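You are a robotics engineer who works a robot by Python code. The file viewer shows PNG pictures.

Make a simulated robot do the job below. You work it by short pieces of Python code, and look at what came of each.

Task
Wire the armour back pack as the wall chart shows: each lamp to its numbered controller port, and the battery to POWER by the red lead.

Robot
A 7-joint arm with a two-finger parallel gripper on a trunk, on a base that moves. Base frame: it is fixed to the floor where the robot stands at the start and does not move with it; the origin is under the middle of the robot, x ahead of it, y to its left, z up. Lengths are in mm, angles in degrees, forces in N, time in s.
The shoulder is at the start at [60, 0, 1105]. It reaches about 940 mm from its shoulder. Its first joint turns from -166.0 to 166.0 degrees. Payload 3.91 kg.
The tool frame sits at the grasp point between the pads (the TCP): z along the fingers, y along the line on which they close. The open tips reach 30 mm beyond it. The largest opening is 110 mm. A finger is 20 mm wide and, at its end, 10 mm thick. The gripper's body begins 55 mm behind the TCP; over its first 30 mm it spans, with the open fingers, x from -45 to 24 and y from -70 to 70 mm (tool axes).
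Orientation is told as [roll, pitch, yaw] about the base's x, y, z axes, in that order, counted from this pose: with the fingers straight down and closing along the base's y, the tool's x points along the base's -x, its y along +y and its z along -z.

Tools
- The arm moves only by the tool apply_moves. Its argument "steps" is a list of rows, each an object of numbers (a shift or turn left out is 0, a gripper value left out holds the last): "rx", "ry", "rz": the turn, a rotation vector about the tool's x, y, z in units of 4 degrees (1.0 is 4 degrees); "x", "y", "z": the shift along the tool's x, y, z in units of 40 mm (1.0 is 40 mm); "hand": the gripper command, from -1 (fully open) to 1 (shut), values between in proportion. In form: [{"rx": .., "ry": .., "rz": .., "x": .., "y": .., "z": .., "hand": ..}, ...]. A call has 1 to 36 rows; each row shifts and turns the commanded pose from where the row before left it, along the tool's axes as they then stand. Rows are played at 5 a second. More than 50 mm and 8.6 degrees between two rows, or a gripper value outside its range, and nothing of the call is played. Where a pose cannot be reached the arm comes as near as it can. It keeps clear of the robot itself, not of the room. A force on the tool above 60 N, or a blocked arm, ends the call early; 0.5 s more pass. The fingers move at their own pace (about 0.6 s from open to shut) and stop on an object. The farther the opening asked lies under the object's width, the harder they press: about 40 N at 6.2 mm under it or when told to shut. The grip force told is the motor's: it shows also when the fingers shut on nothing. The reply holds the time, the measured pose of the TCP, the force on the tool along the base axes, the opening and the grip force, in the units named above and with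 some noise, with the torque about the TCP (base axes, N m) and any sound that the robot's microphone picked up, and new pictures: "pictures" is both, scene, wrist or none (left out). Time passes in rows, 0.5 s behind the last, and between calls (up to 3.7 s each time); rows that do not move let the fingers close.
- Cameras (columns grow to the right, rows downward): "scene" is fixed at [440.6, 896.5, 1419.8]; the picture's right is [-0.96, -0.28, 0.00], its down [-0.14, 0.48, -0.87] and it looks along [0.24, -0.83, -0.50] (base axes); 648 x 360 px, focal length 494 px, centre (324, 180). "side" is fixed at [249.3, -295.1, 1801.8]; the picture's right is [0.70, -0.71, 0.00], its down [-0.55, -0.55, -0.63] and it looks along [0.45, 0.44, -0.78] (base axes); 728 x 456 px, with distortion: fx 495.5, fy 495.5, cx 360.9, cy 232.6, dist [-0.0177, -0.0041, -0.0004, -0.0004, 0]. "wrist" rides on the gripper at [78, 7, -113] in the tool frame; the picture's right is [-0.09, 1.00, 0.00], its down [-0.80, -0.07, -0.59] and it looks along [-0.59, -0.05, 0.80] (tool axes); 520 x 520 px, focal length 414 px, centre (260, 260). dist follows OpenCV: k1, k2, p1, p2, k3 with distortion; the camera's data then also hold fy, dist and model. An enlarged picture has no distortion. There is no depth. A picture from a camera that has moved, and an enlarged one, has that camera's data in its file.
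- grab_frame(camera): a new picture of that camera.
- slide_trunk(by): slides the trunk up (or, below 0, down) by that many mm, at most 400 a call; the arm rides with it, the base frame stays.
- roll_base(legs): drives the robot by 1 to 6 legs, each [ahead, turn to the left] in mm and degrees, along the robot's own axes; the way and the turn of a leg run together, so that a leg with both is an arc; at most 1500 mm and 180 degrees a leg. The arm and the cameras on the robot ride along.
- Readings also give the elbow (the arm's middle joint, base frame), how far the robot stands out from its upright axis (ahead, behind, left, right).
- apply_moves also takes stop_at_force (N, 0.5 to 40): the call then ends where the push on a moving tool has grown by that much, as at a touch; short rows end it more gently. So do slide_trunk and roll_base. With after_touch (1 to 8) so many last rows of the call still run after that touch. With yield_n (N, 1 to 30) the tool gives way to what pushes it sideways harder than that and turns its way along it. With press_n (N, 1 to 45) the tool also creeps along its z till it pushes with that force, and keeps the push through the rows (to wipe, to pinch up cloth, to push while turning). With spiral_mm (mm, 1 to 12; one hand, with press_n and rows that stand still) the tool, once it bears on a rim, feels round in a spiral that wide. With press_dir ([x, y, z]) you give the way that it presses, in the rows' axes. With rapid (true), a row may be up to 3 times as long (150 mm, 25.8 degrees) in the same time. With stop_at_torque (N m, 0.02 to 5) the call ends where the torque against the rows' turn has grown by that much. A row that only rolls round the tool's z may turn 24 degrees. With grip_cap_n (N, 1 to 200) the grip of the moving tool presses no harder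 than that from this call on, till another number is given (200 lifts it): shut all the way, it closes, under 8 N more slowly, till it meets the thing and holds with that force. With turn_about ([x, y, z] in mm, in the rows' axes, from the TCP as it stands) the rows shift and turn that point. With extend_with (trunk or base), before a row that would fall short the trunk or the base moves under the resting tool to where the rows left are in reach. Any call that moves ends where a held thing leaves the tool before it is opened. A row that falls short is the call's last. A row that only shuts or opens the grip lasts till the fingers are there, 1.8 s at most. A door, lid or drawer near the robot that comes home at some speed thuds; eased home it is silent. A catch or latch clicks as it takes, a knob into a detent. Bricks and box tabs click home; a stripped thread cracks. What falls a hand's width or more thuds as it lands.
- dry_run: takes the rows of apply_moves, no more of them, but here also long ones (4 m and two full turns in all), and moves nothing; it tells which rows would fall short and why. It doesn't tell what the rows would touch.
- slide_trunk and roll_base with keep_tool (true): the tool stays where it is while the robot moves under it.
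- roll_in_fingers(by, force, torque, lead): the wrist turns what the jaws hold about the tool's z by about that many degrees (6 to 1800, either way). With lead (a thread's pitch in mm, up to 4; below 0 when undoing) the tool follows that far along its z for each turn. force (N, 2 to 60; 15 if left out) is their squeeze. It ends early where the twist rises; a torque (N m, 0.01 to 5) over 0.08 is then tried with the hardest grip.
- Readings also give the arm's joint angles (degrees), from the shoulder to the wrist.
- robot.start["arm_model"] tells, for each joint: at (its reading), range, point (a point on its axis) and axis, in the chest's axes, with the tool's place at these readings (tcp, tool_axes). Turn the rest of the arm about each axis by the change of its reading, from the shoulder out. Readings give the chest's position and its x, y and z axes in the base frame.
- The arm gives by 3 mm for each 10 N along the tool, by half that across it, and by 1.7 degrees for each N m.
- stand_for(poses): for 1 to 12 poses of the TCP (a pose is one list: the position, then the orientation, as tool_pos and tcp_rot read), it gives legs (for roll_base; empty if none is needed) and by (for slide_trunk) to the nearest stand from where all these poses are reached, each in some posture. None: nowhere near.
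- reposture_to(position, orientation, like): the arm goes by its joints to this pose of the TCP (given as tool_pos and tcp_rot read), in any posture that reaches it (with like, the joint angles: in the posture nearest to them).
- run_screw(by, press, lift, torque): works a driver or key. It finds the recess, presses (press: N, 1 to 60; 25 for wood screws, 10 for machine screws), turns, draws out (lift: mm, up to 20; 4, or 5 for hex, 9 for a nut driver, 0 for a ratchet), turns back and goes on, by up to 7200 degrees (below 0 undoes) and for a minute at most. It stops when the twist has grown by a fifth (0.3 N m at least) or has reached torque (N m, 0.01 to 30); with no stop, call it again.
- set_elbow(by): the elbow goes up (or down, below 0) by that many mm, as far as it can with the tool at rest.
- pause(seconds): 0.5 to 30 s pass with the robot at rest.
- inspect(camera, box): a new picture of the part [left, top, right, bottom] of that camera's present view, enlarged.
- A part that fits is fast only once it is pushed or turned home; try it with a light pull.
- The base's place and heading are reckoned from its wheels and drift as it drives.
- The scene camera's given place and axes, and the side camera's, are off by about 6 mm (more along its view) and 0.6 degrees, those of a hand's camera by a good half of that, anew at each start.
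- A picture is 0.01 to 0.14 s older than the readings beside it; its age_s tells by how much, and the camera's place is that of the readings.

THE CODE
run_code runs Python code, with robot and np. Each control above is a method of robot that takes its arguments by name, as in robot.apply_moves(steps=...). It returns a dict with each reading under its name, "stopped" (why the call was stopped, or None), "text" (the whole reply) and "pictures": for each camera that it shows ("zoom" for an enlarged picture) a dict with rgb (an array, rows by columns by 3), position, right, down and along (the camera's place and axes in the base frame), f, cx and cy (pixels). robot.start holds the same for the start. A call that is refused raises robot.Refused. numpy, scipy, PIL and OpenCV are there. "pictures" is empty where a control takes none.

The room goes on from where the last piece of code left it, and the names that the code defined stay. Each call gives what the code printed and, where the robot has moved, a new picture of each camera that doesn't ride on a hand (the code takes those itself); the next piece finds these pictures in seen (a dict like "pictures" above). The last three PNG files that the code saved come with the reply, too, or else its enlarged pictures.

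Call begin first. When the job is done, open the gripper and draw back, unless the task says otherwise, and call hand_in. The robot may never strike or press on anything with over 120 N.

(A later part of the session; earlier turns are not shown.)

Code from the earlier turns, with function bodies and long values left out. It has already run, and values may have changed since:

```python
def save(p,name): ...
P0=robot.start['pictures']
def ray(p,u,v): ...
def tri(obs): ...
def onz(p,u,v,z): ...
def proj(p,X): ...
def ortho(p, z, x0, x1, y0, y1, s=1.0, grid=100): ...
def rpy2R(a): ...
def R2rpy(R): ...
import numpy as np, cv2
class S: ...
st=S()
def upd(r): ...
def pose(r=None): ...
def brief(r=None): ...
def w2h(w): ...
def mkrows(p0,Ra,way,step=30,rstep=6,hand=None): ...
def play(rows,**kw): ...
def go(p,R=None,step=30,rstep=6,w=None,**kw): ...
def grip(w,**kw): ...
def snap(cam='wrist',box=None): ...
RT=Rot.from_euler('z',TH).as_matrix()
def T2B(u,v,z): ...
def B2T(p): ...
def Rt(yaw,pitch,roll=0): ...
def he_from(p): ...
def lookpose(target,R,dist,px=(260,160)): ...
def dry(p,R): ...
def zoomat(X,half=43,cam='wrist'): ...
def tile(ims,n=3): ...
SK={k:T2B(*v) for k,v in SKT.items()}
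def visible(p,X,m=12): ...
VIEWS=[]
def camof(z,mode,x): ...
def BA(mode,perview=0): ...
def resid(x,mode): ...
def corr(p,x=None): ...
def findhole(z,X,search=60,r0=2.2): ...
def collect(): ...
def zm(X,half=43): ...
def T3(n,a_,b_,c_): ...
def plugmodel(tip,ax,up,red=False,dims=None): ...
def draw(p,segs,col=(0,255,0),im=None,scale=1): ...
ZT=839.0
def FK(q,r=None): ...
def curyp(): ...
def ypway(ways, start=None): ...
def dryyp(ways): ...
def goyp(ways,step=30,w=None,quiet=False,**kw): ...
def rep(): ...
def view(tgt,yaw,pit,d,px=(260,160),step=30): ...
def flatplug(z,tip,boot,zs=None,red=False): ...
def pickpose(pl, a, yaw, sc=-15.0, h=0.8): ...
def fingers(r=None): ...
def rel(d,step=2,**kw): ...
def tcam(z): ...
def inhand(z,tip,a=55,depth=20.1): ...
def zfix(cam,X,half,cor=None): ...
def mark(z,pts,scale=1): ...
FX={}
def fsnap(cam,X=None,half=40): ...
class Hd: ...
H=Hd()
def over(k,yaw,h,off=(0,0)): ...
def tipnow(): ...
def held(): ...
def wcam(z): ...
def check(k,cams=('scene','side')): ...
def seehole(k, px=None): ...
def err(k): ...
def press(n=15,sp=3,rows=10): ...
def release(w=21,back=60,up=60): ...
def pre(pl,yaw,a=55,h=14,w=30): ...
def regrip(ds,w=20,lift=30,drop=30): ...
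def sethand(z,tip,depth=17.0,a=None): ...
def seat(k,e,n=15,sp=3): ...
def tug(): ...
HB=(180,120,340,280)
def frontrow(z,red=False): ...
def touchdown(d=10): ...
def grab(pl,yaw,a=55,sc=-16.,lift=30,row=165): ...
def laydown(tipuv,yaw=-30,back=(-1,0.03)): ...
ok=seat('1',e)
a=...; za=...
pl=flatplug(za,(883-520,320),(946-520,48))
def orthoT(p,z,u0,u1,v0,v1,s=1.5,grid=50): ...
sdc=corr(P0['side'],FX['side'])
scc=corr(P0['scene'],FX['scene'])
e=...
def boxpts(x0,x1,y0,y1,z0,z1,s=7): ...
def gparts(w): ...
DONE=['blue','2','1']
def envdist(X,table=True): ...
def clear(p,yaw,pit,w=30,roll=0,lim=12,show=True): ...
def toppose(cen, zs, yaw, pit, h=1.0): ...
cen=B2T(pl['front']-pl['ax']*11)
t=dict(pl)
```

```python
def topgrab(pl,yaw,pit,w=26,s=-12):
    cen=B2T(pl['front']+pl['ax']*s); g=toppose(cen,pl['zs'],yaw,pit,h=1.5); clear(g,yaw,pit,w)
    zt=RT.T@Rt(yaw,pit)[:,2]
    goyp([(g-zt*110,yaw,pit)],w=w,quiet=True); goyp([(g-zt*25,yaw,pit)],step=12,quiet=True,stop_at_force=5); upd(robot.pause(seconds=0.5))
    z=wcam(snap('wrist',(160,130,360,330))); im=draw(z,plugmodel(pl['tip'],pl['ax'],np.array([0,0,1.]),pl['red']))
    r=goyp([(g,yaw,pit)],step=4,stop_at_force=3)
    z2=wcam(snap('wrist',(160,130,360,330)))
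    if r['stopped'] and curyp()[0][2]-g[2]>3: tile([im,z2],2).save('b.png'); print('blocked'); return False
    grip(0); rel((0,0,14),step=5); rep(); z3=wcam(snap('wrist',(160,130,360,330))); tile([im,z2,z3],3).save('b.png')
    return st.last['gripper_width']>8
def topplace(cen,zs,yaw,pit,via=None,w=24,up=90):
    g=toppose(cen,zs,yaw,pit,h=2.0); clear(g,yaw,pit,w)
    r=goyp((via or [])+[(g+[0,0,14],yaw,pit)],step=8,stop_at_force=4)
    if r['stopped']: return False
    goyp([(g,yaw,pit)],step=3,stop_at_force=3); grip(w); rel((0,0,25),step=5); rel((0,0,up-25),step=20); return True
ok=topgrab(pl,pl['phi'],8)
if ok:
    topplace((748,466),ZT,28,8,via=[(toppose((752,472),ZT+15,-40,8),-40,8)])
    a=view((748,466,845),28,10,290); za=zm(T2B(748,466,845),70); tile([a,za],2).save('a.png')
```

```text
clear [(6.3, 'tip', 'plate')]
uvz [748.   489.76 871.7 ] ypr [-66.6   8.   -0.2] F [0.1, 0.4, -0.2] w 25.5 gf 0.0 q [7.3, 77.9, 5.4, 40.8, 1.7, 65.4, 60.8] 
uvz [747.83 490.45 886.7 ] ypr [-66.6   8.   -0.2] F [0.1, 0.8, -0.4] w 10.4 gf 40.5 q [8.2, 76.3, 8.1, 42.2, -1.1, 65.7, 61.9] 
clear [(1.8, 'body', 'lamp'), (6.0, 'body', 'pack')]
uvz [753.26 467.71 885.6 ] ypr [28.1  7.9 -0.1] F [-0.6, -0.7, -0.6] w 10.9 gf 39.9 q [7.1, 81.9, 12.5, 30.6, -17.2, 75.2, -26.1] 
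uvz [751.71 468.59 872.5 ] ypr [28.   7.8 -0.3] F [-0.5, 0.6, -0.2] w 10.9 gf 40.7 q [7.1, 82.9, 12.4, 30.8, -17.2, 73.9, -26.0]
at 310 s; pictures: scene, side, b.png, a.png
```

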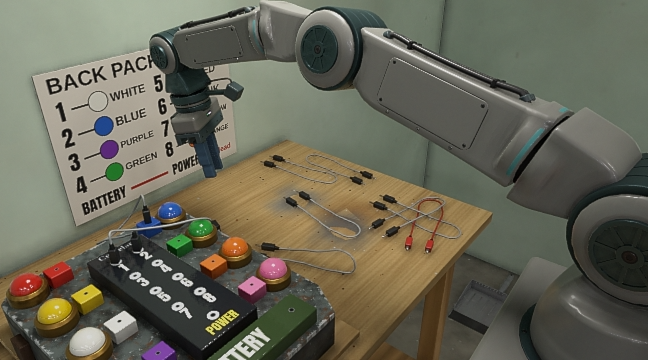

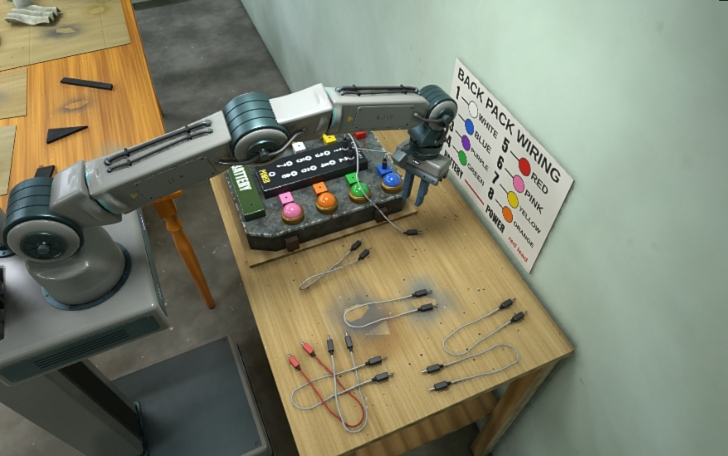

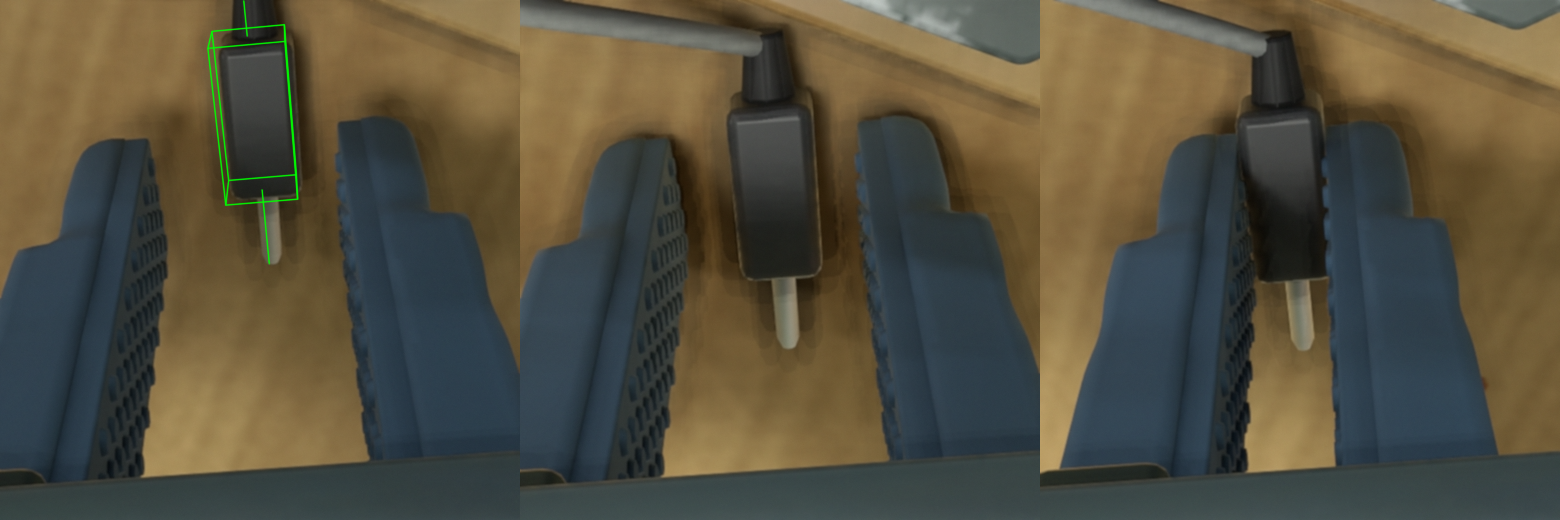

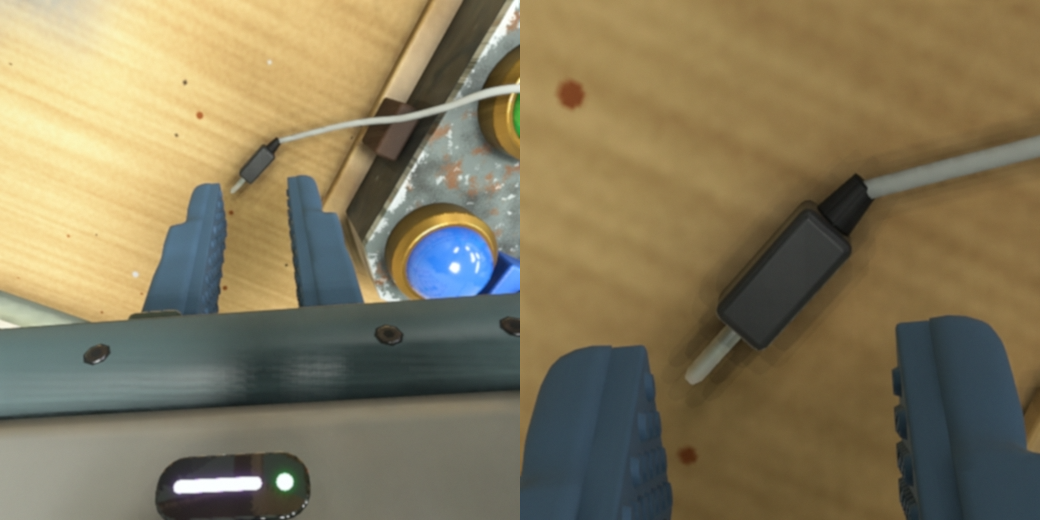

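```python
pl=flatplug(za,(688-520,381),(868-520,184))
ok=topgrab(pl,pl['phi'],0,w=28)
if ok:
    W=[((735,480,1000),0,0),((680,530,1040),30,0),((560,620,1040),90,0),((505,690,1020),90,0)]
    topplace((505,690),946.2,90,0,via=W)
    a=view((505,690,952),0,0,260); za=zm(T2B(505,690,952),70); tile([a,za],2).save('a.png')
```

```text
front [762.53 463.54 845.  ] phi -19.6 len 49.2
clear [(6.4, 'body', 'lamp'), (9.5, 'body', 'pack')]
uvz [751.72 467.51 868.4 ] ypr [-20.1  -0.3   0. ] F [-0.2, 0.3, -0.3] w 27.8 gf 0.0 q [8.0, 75.3, 7.1, 46.4, -8.1, 58.3, 19.0] STOP:stopped in row 7: the force on the tool changed by as much as was asked; the commanded pose now lies on the row's line, as far along as the tool got
    ["stopped in row 7: the force on the tool changed by as much as was asked; the commanded pose now lies on the row's line, as far along as the tool got"]
uvz [751.85 467.99 885.  ] ypr [-20.1  -0.3   0. ] F [-1.1, -0.5, 0.7] w 10.6 gf 40.5 q [8.0, 73.8, 7.1, 47.1, -8.0, 59.2, 19.0] 
clear [(2.2, 'tip', 'ctrl')]
uvz [504.53 687.57 993.5 ] ypr [90.5 -0.1  0.3] F [-0.2, -1.3, 0.7] w 10.6 gf 40.2 q [4.9, 37.8, 31.4, 110.7, -29.4, 39.8, -45.2] 
uvz [505.53 690.14 976.6 ] ypr [89.9  0.2 -0. ] F [-0.7, -0.2, -1.0] w 10.6 gf 40.0 q [3.1, 39.3, 29.6, 110.7, -30.9, 38.0, -43.0]
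at 349 s; pictures: scene, side, b.png, a.png
```

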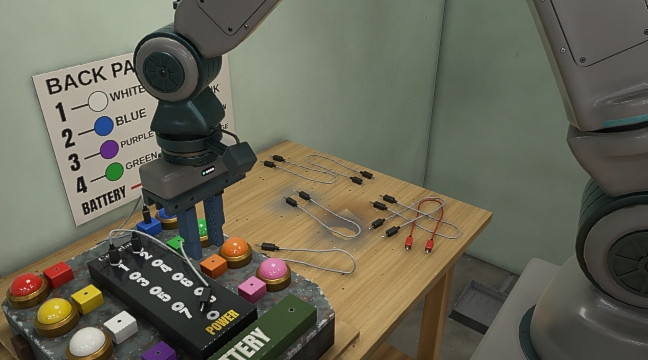

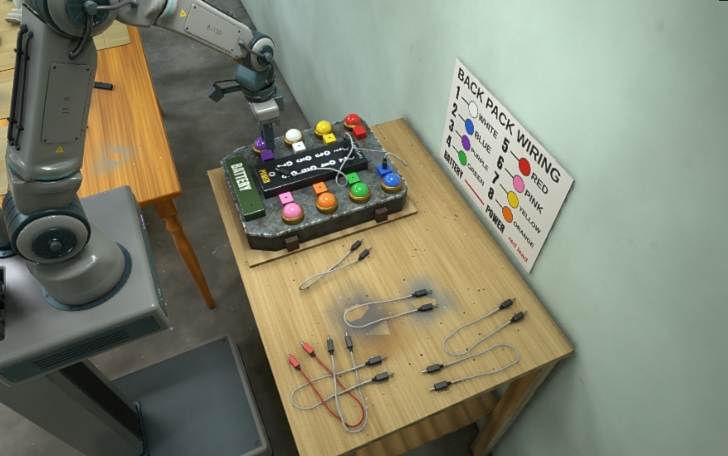

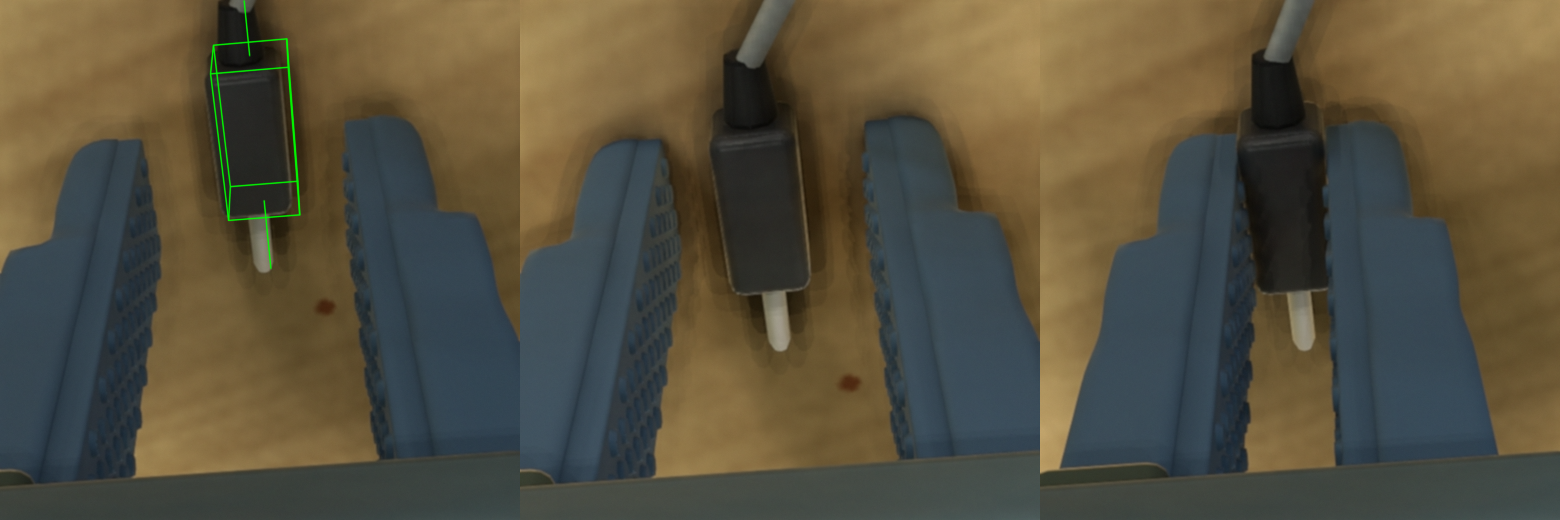

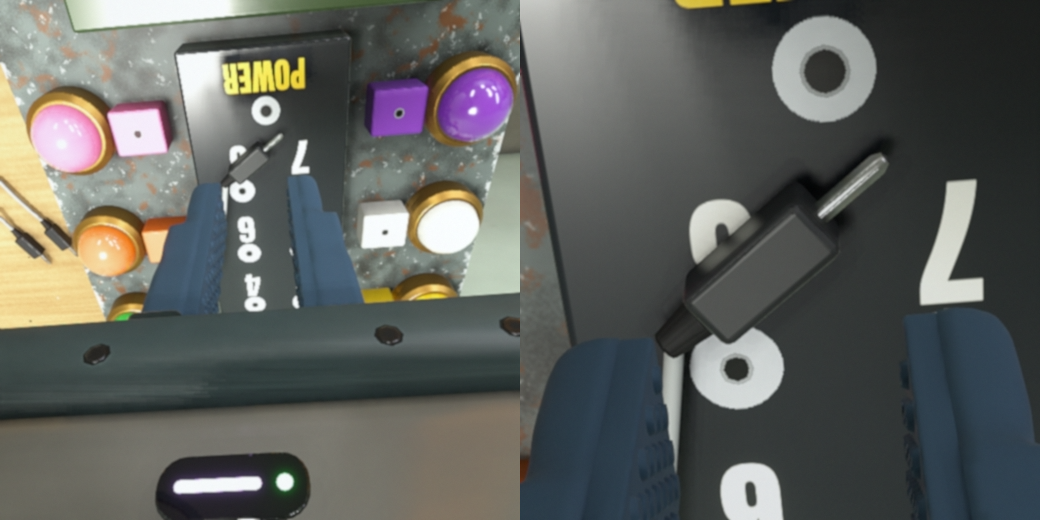

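```python
pl=flatplug(za,(885-520,156),(664-520,347),zs=946.2)
yaw=pl['phi']-180; g=pickpose(pl,55,yaw,-16); clear(g,yaw,55,28)
print(dryyp([(g+[0,0,70],yaw,55),(g,yaw,55)]))
z=pre(pl,yaw,w=28)
```

```text
front [497.83 697.14 952.2 ] phi 126.6 len 49.2
clear [(1.0, 'tip', 'ctrl')]
every row is in reach
uvz [516.57 670.35 986.  ] ypr [-53.6  55.5   0. ] F [-0.6, 0.4, -1.2] w 28.0 gf 0.0 q [11.6, 54.2, 17.5, 91.9, 31.7, 72.7, 37.6]
at 354 s; pictures: scene, side, a.png
```

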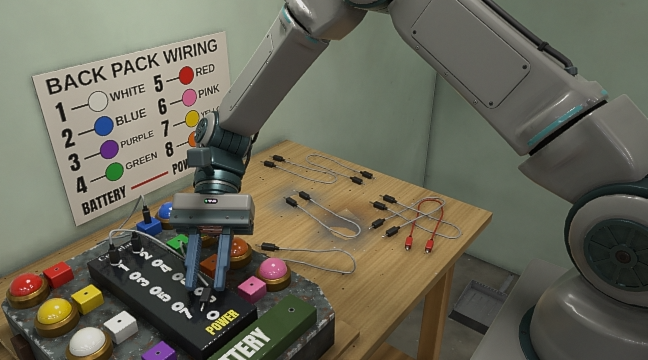

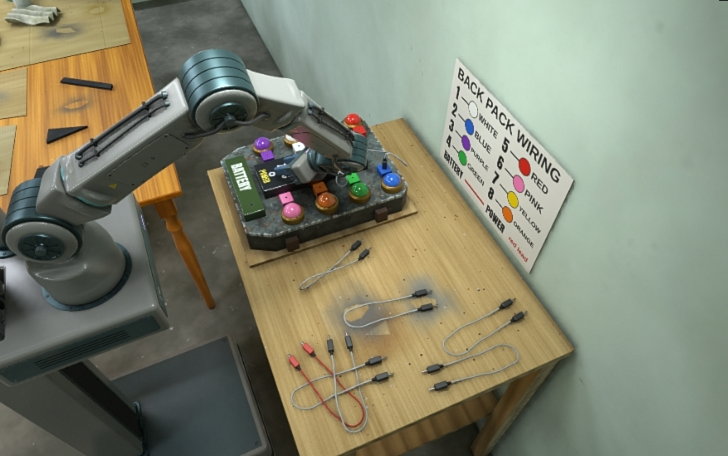

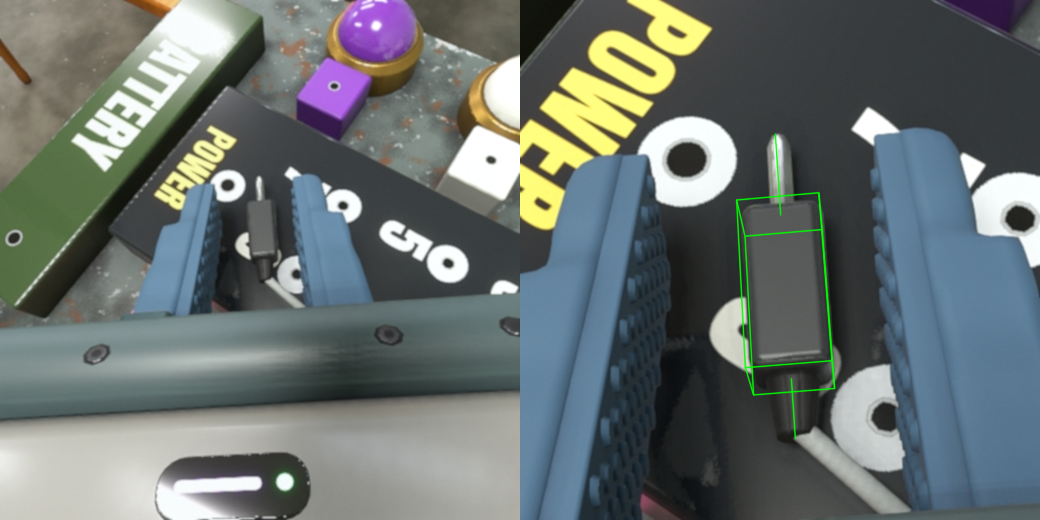

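```python
def down(pl,yaw,a=55,sc=-18.5):
    g=pickpose(pl,a,yaw,sc); p0,Ra=pose(); R=Rt(yaw,a)
    rows=mkrows(p0,Ra,[(T2B(*(g+[0,0,7])),R)],3)+mkrows(T2B(*(g+[0,0,7])),R,[(T2B(*(g+[0,0,-4])),R)],1.3)
    r=play(rows,stop_at_force=2.5); p,_=curyp(); print('touch' if r['stopped'] else 'NO TOUCH',p-g)
    z0=wcam(snap('wrist',HB)); save(z0,'a.png'); H.a=a; H.red=pl['red']; return z0
def nudge(ds,dl=0):
    p,R=pose(); f=R[:,2].copy(); f[2]=0; f/=np.linalg.norm(f)
    play(mkrows(p,R,[(p+[0,0,1.5],None),(p+f*ds+R[:,1]*dl+[0,0,1.5],None)],2)); touchdown(5)
def shut(lift=30):
    z0=wcam(snap('wrist',HB)); grip(0); rel((0,0,lift),step=8); upd(robot.pause(seconds=0.5)); rep()
    z1=wcam(snap('wrist',HB)); tile([z0,z1],2).save('a.png'); return z1
def pre(pl,yaw,a=55,h=14,w=30,sc=-18.5):
    g=pickpose(pl,a,yaw,sc); c=clear(g,yaw,a,w)
    goyp([(g+[0,0,70],yaw,a)],w=w,quiet=True); goyp([(g+[0,0,h],yaw,a)],step=14,stop_at_force=5); upd(robot.pause(seconds=0.6))
    z=wcam(snap('wrist',(170,130,350,310))); a_=wcam(snap())
    sg=plugmodel(pl['tip'],pl['ax'],np.array([0,0,1.]),pl['red'])
    tile([a_,draw(z,sg)],2).save('b.png'); return z
z0=down(pl,yaw)
```

```text
touch [ 0.7  -0.06 -2.2 ]
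at 357 s; pictures: scene, side, a.png
```

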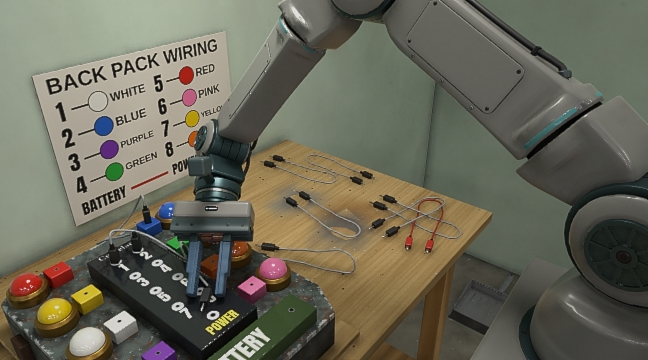

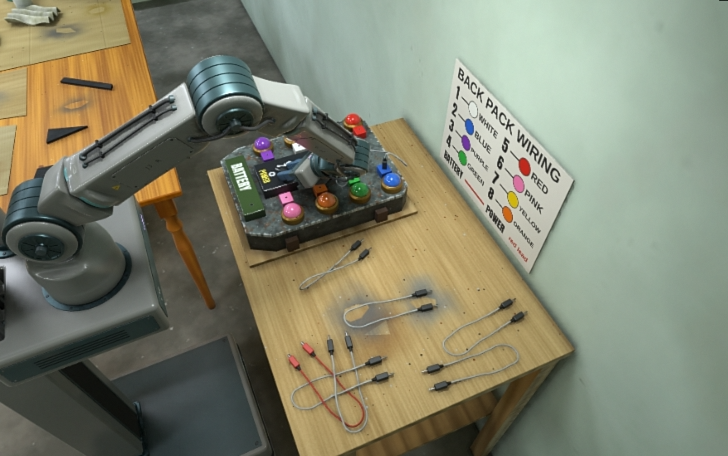

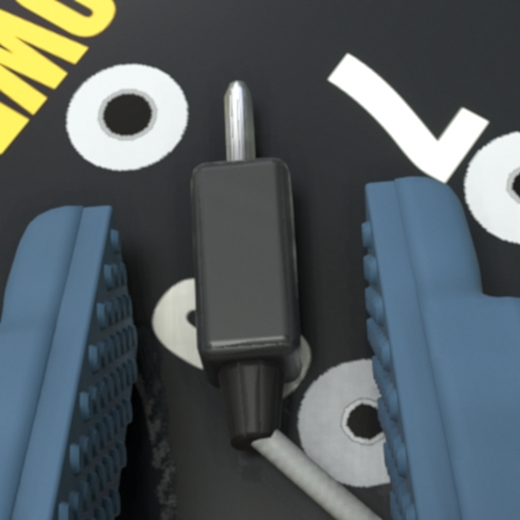

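```python
z1=shut(); sethand(z1,(234,80))
W=[((520,690,1060),-40,20),((540,760,1085),0,-35),((650,900,1075),15,-35),((680,975,1050),20,-35)]
print(dryyp(W))
goyp(W,step=12,stop_at_force=4); save(fsnap('side',T2B(640,800,980),80),'b.png')
```

```text
uvz [ 521.12  665.3  1002.1 ] ypr [-53.1  55.    0.1] F [0.19, -0.22, -0.11] w 10.8 gf 40.7 q [11.6, 52.7, 17.3, 91.2, 31.3, 74.5, 38.5] 
H.t [15.48 -0.46 51.75]
every row is in reach
uvz [ 679.6   976.73 1047.4 ] ypr [ 20.2 -34.9  -0.7] F [0.6, 0.3, 0.6] w 10.8 gf 40.5 q [-33.6, 55.6, 9.3, 63.5, -35.7, 32.2, 43.3]
at 376 s; pictures: scene, side, a.png, b.png
```

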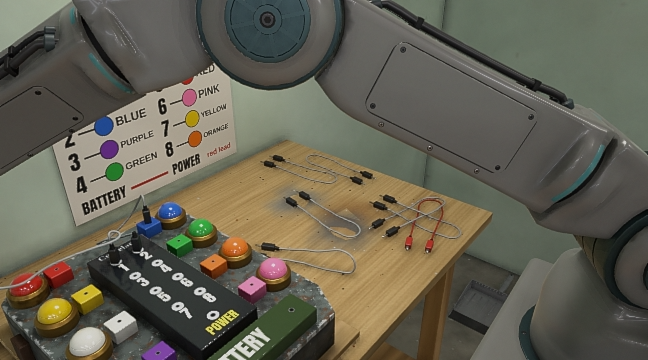

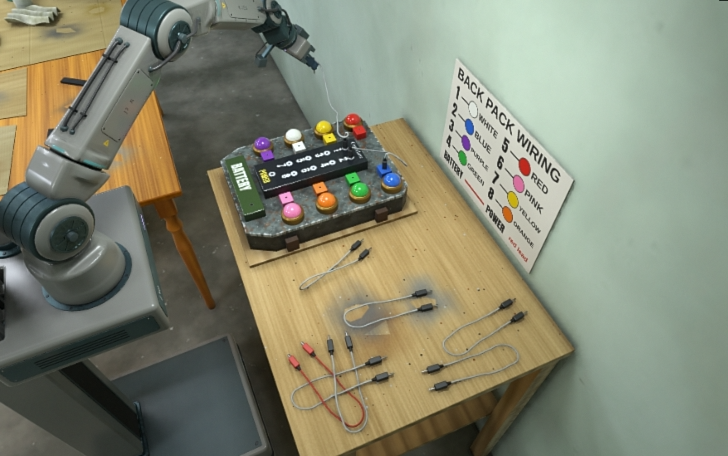

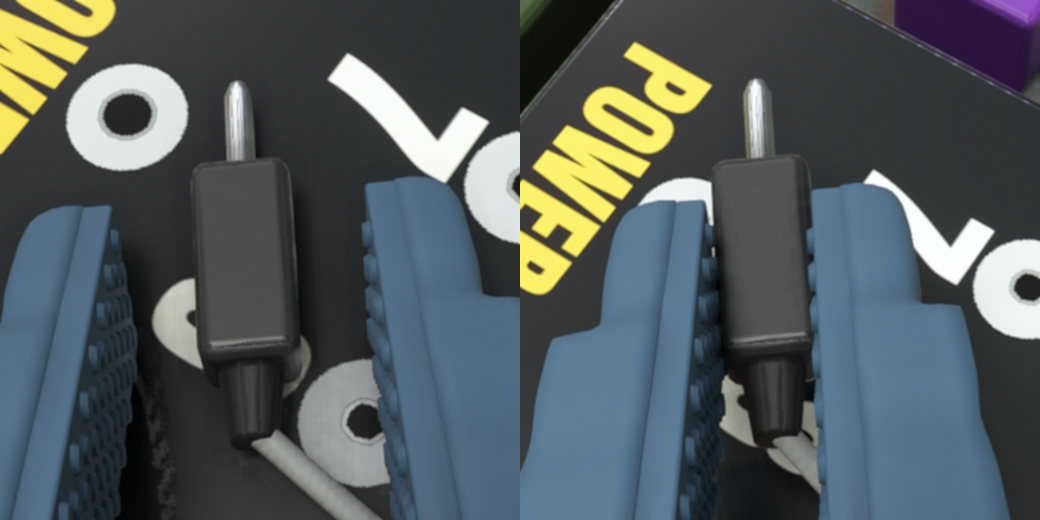

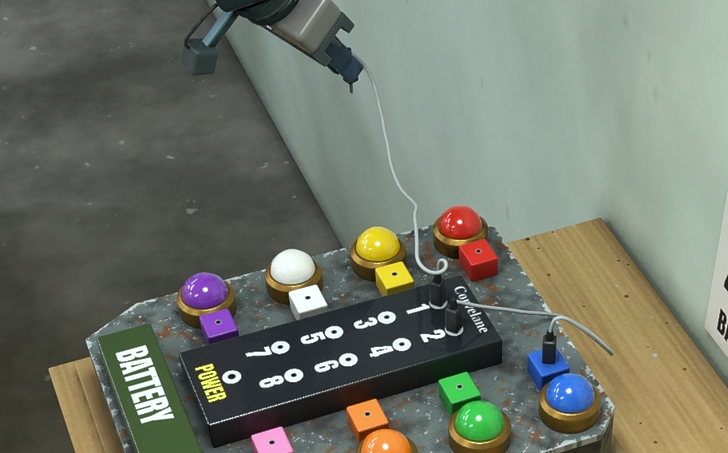

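```python
W=[((620,930,1030),0,-35),((560,860,1035),0,-35),(over('white',0,40),0,-35)]
goyp(W,step=12,stop_at_force=4); goyp([(over('white',0,5),0,-35)],step=8,stop_at_force=4)
e=err('white'); z=check('white'); save(fsnap('side',T2B(640,800,980),80),'b.png')
```

```text
uvz [ 555.2   778.28 1028.3 ] ypr [ -0.2 -34.9   0.3] F [-0.3, -0.5, -0.3] w 10.8 gf 39.8 q [-53.7, 34.7, -25.6, 114.5, -50.7, 7.4, 85.9] 
uvz [558.59 777.4  994.4 ] ypr [ -0.2 -34.9   0.3] F [-0.3, -0.1, 0.1] w 10.8 gf 40.1 q [-57.8, 40.8, -31.3, 114.2, -49.7, 1.5, 88.6] 
tip-hole [ 2.8  -0.39  5.41] (reading [ 2.27 -1.39  4.78] ) [ 58.25 245.52 249.01   2.26]
tip-socket [ 2.23 -1.3   4.88] F [0.04, 0.46, -0.42]
at 390 s; pictures: scene, side, a.png, b.png
```

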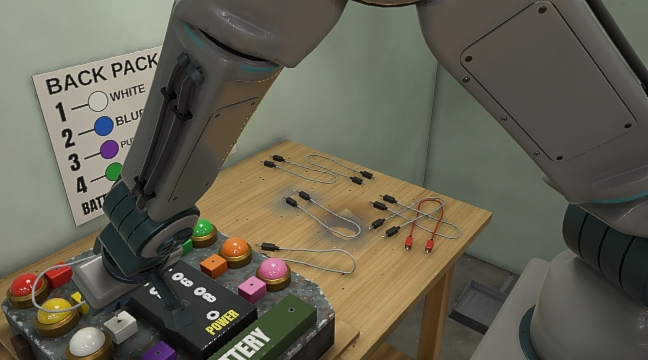

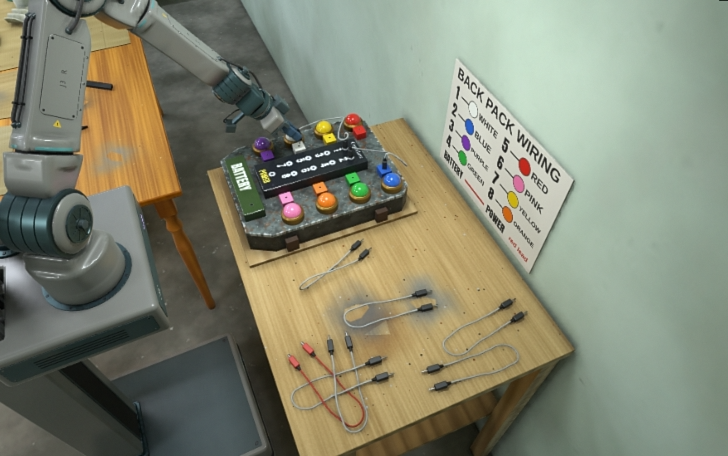

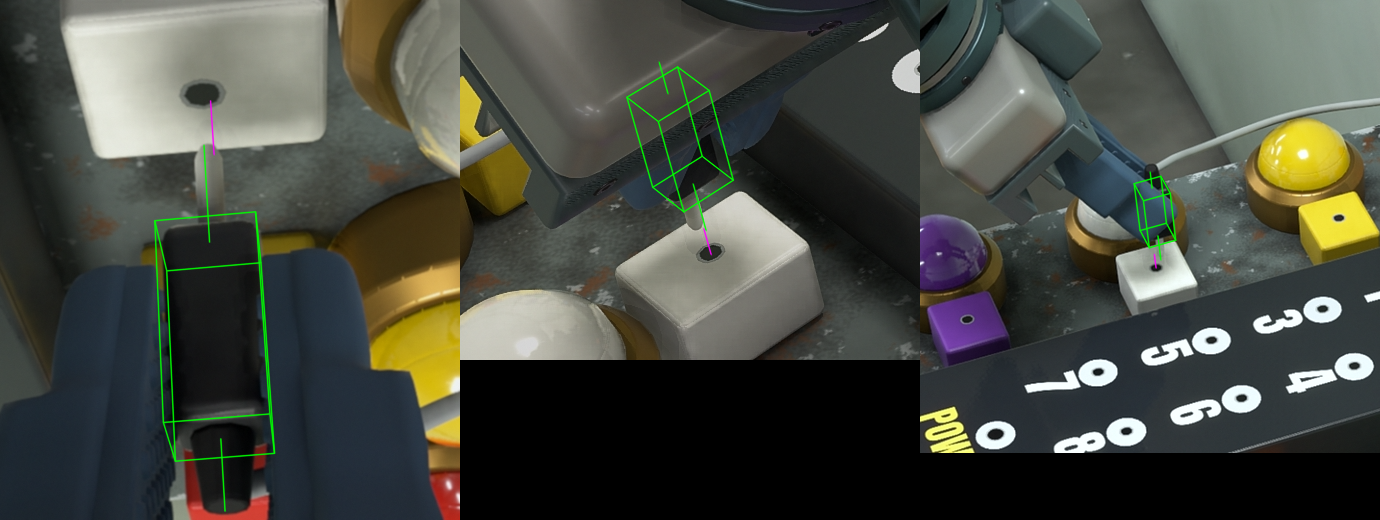

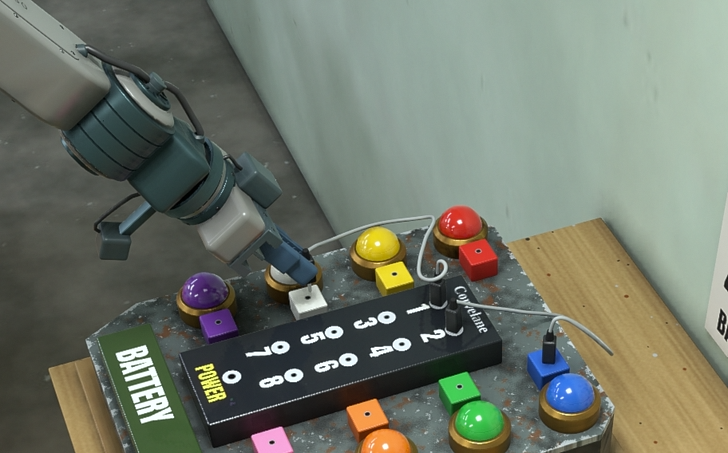

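```python
def tug():
    z0=tipnow()[2]
    for i in range(3):
        f0=st.last['mean force'][2]
        if f0<-1.6: break
        d=float(np.clip((f0+2.5)/3.0,0.6,4.0))
        rel((0,0,d),step=0.3,stop_at_force=float(np.clip(f0+3,3,15))); upd(robot.pause(seconds=0.6))
    print('tug: F',st.last['mean force'],'rose %.2f'%(tipnow()[2]-z0))
    return st.last['mean force'][2]<-1.5 and tipnow()[2]-z0<0.8
def finish(k,e):
    ok=seat(k,e)
    if ok and tug():
        DONE.append(k); release(); return True
    save(wcam(snap('wrist',(180,100,340,260))),'c.png'); return False
if finish('white',e):
    goyp([((540,600,1110),0,-10)],w=50,quiet=True)
    a=view((580,450,845),0,10,330); za=zm(T2B(620,475,845),70); tile([a,za],2).save('a.png')
```

```text
tip-hole [-1.04  0.6   2.51] (reading [-1.37  0.27  2.08] ) [ 60.82 256.88 254.28   2.26]
uvz [553.7  777.99 975.  ] ypr [ -0.1 -37.1  -0.3] F [-0.81, -0.57, 5.78] w 10.8 gf 40.0 q [-66.4, 47.5, -41.0, 115.5, -45.0, -5.2, 90.4] STOP:stopped in row 10: it sank and bears again, or is held from two sides; the commanded pose is now the measured one
    ['the tool went since the first touch: [-1.3, 0.9, -9.7]', 'heard: snap', 'stopped in row 10: it sank and bears again, or is held from two sides; the commanded pose is now the measured one']
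depth [ -0.58  -1.31 -13.83] F [-2.27, -0.56, 2.39] SNAP
tug: F [-1.43, 1.36, -5.18] rose -0.00
uvz [ 518.86  778.08 1085.1 ] ypr [ -0.2 -37.2   0.2] F [0.1, -0.1, 0.3] w 20.5 gf 0.0 q [-64.5, 26.1, -33.5, 119.7, -45.1, 11.3, 81.1]
at 407 s; pictures: scene, side, a.png
```

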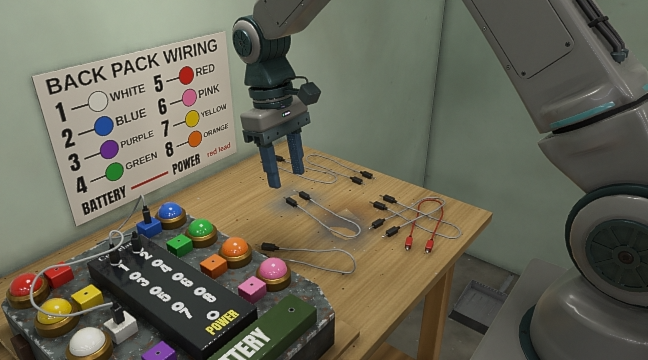

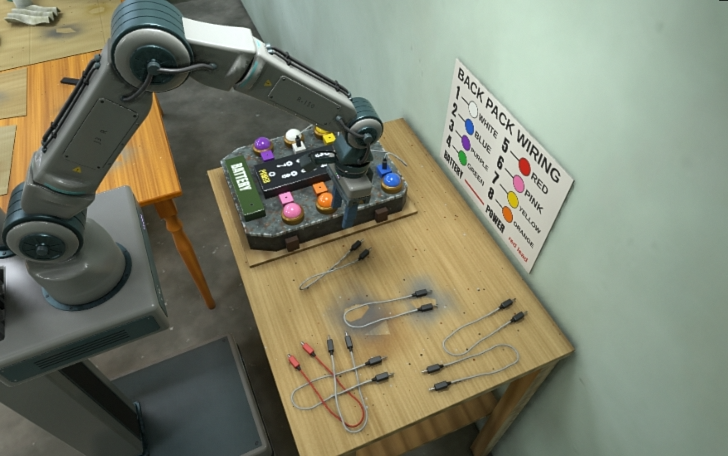

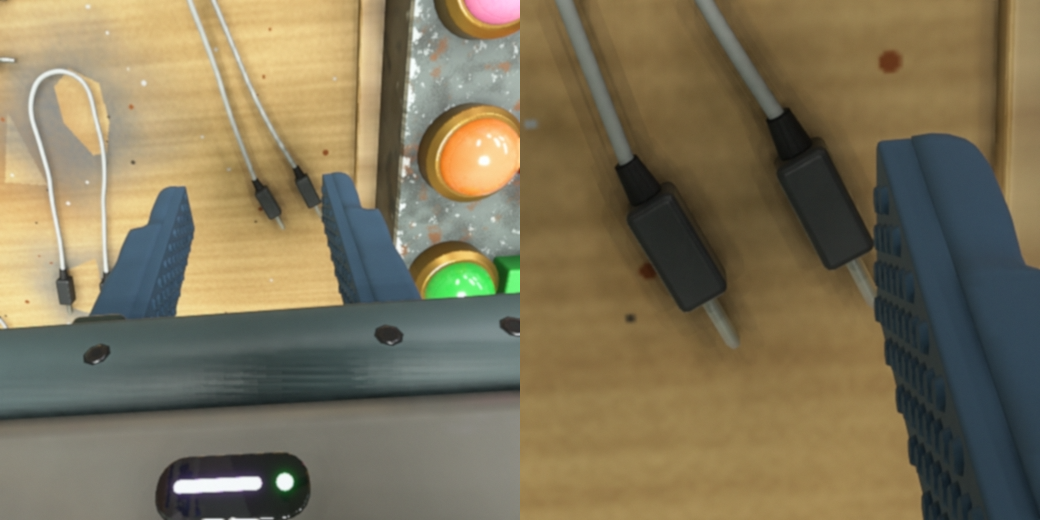

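```python
pl=flatplug(za,(880-520,308),(778-520,113)); po=flatplug(za,(737-520,347),(625-520,160))
yaw=pl['phi']-180; g=pickpose(pl,55,yaw,-18.5); c=clear(g,yaw,55,23)
print(dryyp([((580,430,1030),yaw,10),(g+[0,0,70],yaw,55),(g,yaw,55)]))
if not c or c[0][0]>3:
    goyp([((580,430,1030),yaw,10)],w=23,quiet=True); z=pre(pl,yaw,w=23)
```

```text
front [620.37 490.86 845.  ] phi 24.0 len 49.4
front [627.15 458.59 845.  ] phi 25.1 len 49.2
clear [(10.2, 'body', 'pack')]
every row is in reach
clear [(10.2, 'body', 'pack')]
uvz [585.4  474.85 878.1 ] ypr [-155.7   55.     0.5] F [-0.3, 0.4, 0.6] w 22.6 gf 0.0 q [21.5, 56.7, 4.0, 121.3, 138.9, 51.3, -1.8]
at 418 s; pictures: scene, side, b.png
```

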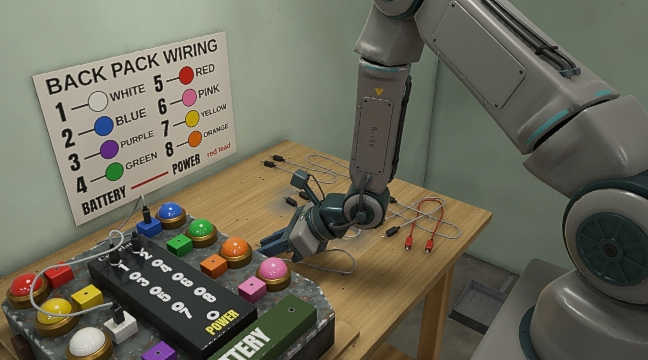

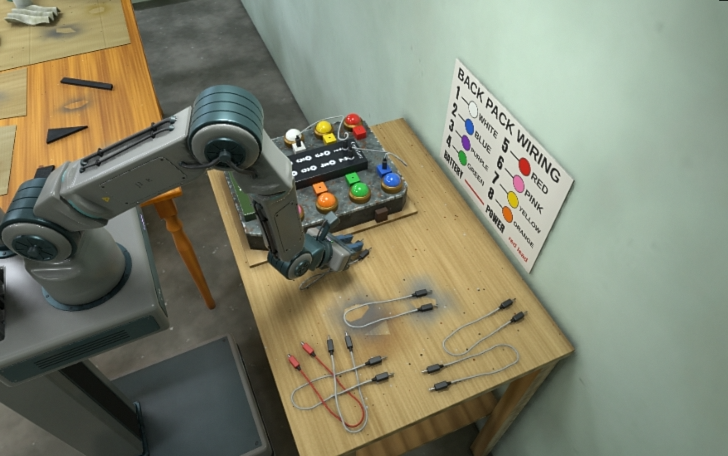

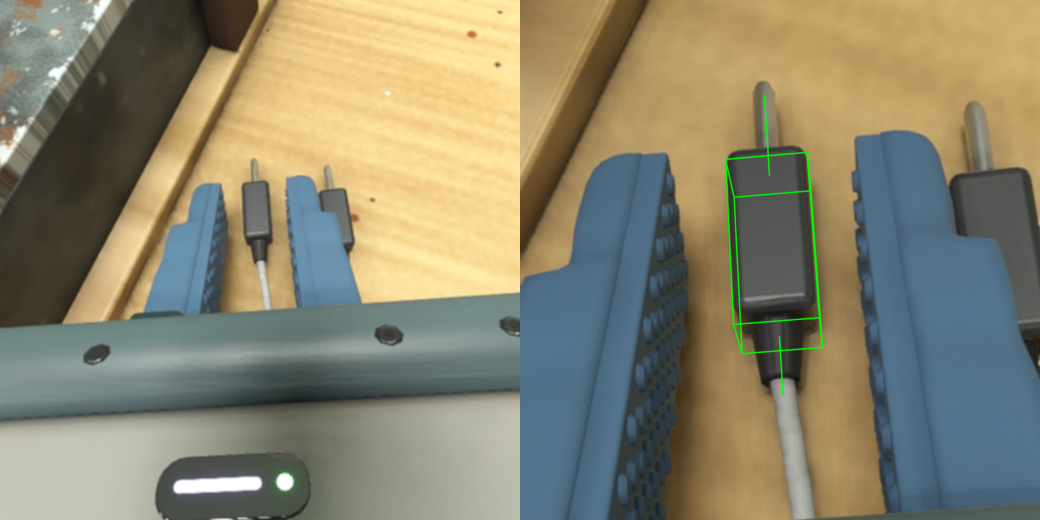

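```python
z1=grab(pl,yaw,sc=-17.5)
if z1 is not None:
    fr=frontrow(z1); sethand(z1,(234,fr[0]-81))
    goyp([((570,440,1020),yaw,20),((540,440,1200),-100,-10),((520,470,1300),-55,-35),((470,720,1360),-55,-35)],step=12)
    upd(robot.pause(seconds=4))
    Xg=T2B(495,685,1005); a=fsnap('scene',Xg,45); b=fsnap('side',Xg,56); tile([a,b],2).save('b.png')
```

```text
touch [ 0.1   0.53 -0.3 ]
front (np.int32(172), np.float64(249.1200119474313), np.int32(177))
uvz [587.08 477.59 895.5 ] ypr [-156.5   54.9   -0.3] F [-0.19, 0.18, 0.08] w 10.8 gf 39.6 q [21.5, 53.9, 4.5, 122.2, 138.1, 49.7, 0.1] 
(np.int32(169), np.float64(242.79701674277015), np.int32(180))
H.t [14.81 -0.52 50.79]
uvz [ 468.97  718.92 1359.4 ] ypr [-54.7 -35.1   0.2] F [-0.5, 0.1, -1.4] w 10.8 gf 40.0 q [-39.4, 9.2, 0.4, 87.9, -35.0, 87.1, 98.7]
at 441 s; pictures: scene, side, a.png, b.png
```

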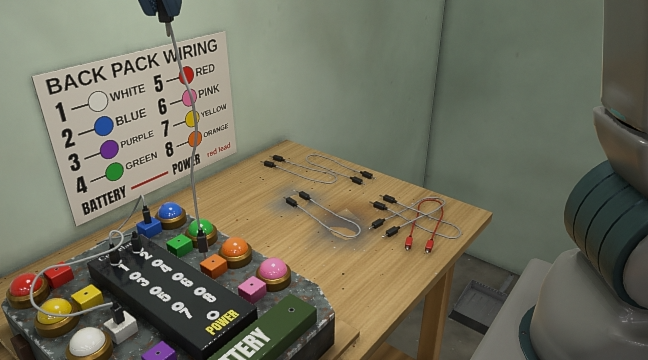

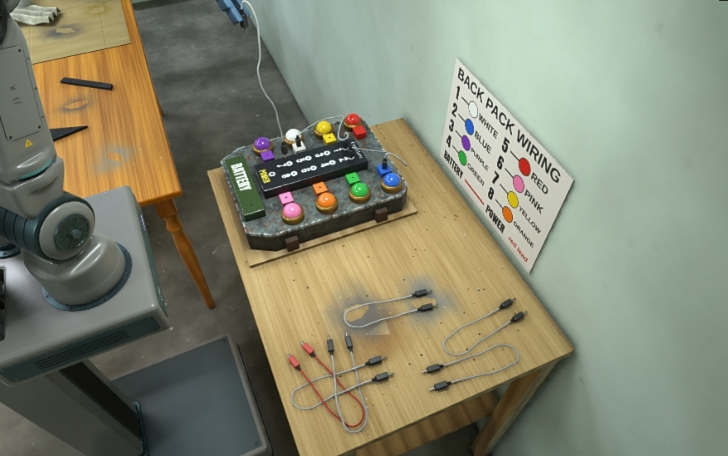

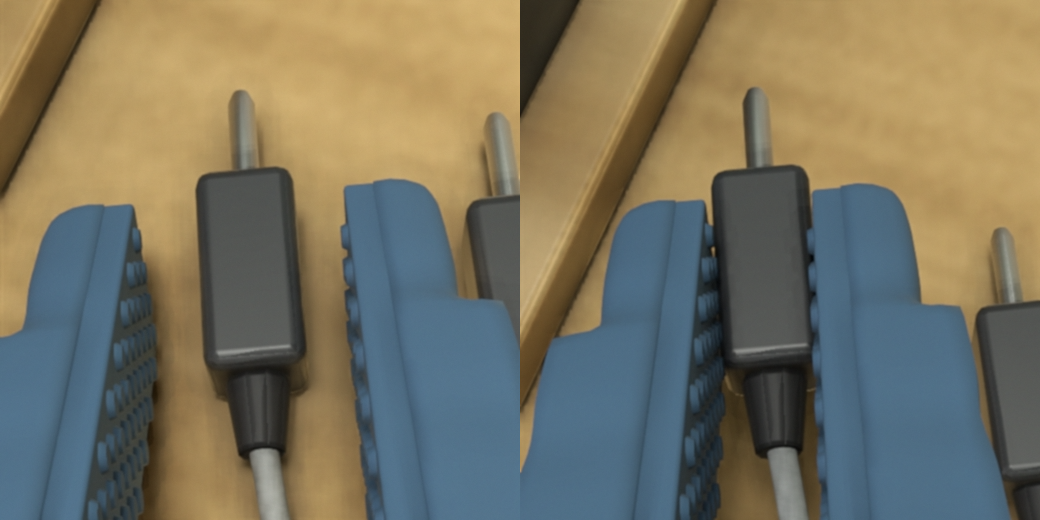

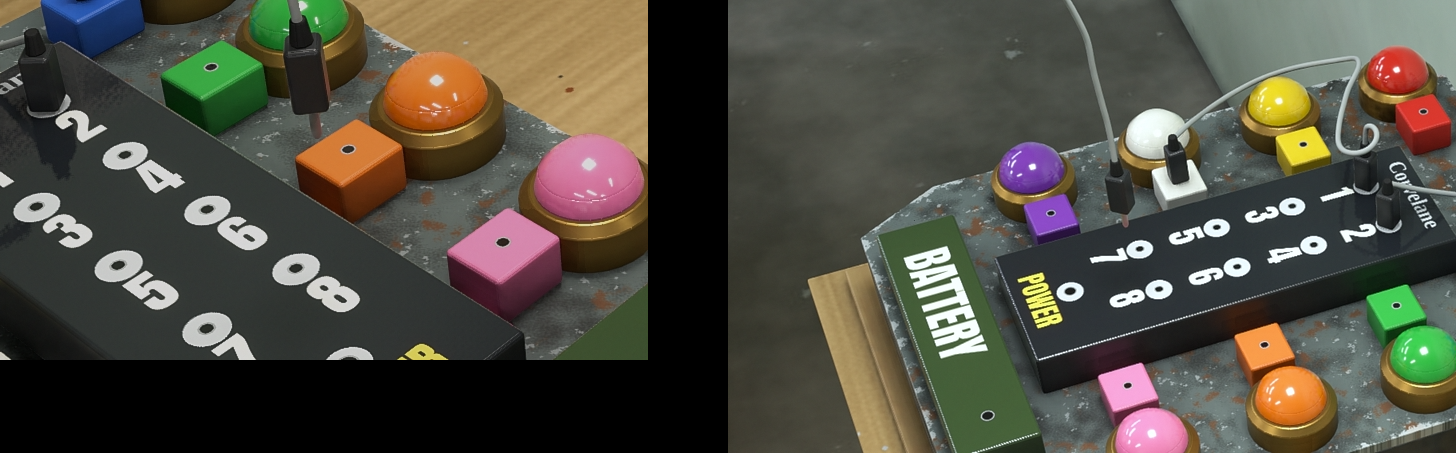

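```python
X,e=tri([(a,317,139),(b,1126-728,227)]); X=B2T(X); off=X-curyp()[0]; print(X,e,off)
def topple(T,zs,dirdeg,off,yaw,drag=15,tail=((130,95),(170,160)),step=4):
    d=np.array([np.cos(np.radians(dirdeg)),np.sin(np.radians(dirdeg)),0]); g=np.array([T[0],T[1],zs])-off; Z=np.array([0,0,1.])
    goyp([(g-d*15+Z*30,yaw,-35)],step=5,quiet=True); upd(robot.pause(seconds=2))
    W=[(g-d*15+Z*6,yaw,-35),(g+d*0-Z*1,yaw,-35),(g+d*25-Z*8,yaw,-35),(g+d*55-Z*24,yaw,-35),(g+d*(75+drag)-Z*52,yaw,-35)]
    goyp(W,step=step,quiet=True)
    goyp([(g+d*(s+drag)-Z*h,yaw,-35) for s,h in tail],step=8); upd(robot.pause(seconds=0.5))
topple((492,716),946.2,-60,off,-55)
a=fsnap('scene',T2B(520,670,960),45); b=fsnap('side',T2B(520,670,960),56); tile([a,b],2).save('b.png')
```

```text
[ 511.28  674.26 1007.89] [0.12, 0.12] [  42.34  -44.22 -351.61]
uvz [ 541.23  599.4  1137.7 ] ypr [-54.8 -34.7  -0.2] F [0.4, 0.4, -0.5] w 10.6 gf 39.9 q [-28.1, 20.0, -7.4, 111.6, -43.4, 49.2, 106.5]
at 460 s; pictures: scene, side, b.png
```

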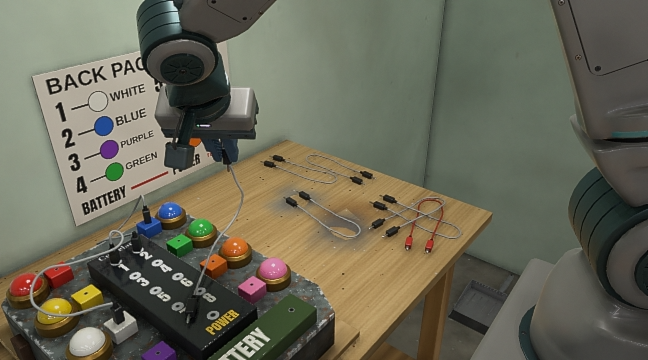

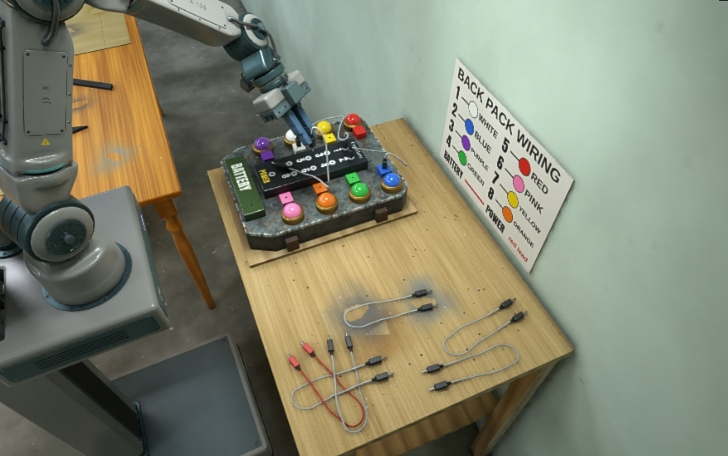

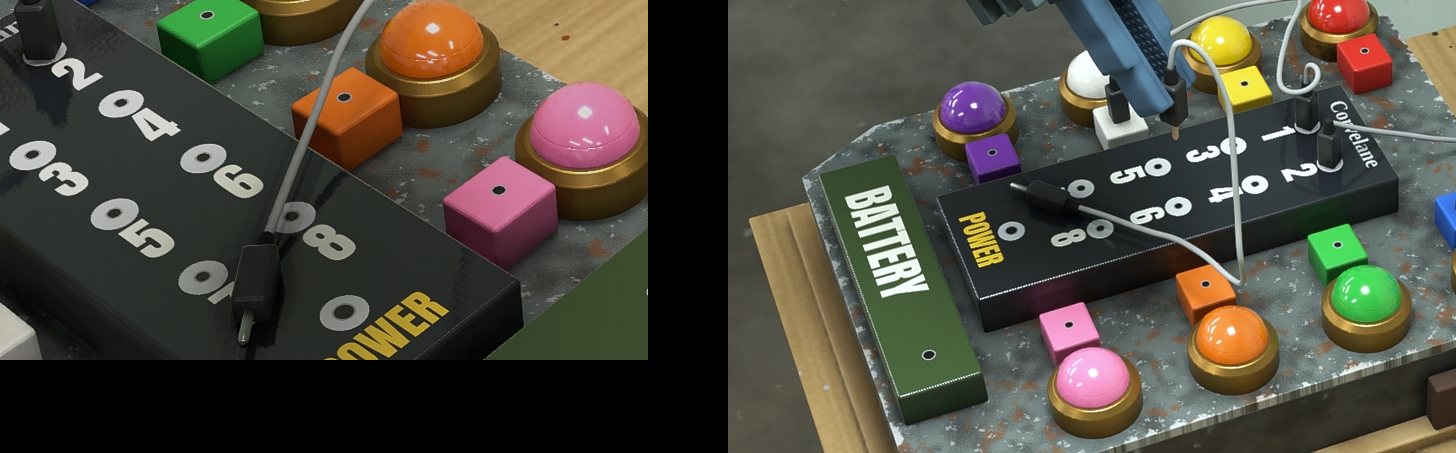

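```python
goyp([((585,545,1080),-55,-35),((620,600,1055),-50,-35),(over('3',-40,45)+[-10,-25,0],-40,-35),(over('3',-40,30),-40,-35)],step=10,stop_at_force=4)
clear(over('3',-40,-14),-40,-37,21)
goyp([(over('3',-40,5),-40,-35)],step=8,stop_at_force=4)
e=err('3'); z=check('3'); save(fsnap('side',T2B(560,680,960),70),'b.png')
```

```text
uvz [ 614.55  729.23 1025.8 ] ypr [-40.2 -35.3  -0.4] F [-0.7, 0.0, 0.3] w 10.6 gf 39.7 q [-35.0, 41.9, -6.2, 95.2, -47.1, 41.8, 107.6] 
clear [(6.3, 'tip', 'ctrl')]
uvz [ 615.79  727.8  1001.8 ] ypr [-40.3 -34.8   0.4] F [0.1, 0.1, 0.1] w 10.6 gf 39.9 q [-35.4, 44.0, -7.3, 96.1, -48.3, 38.4, 109.9] 
tip-hole [ 1.27 -0.32  5.84] (reading [1.38 0.34 5.34] ) [ 63.03 269.53 250.42   2.36]
tip-socket [1.43 0.53 5.31] F [0.19, 0.14, 0.2]
at 475 s; pictures: scene, side, a.png, b.png
```

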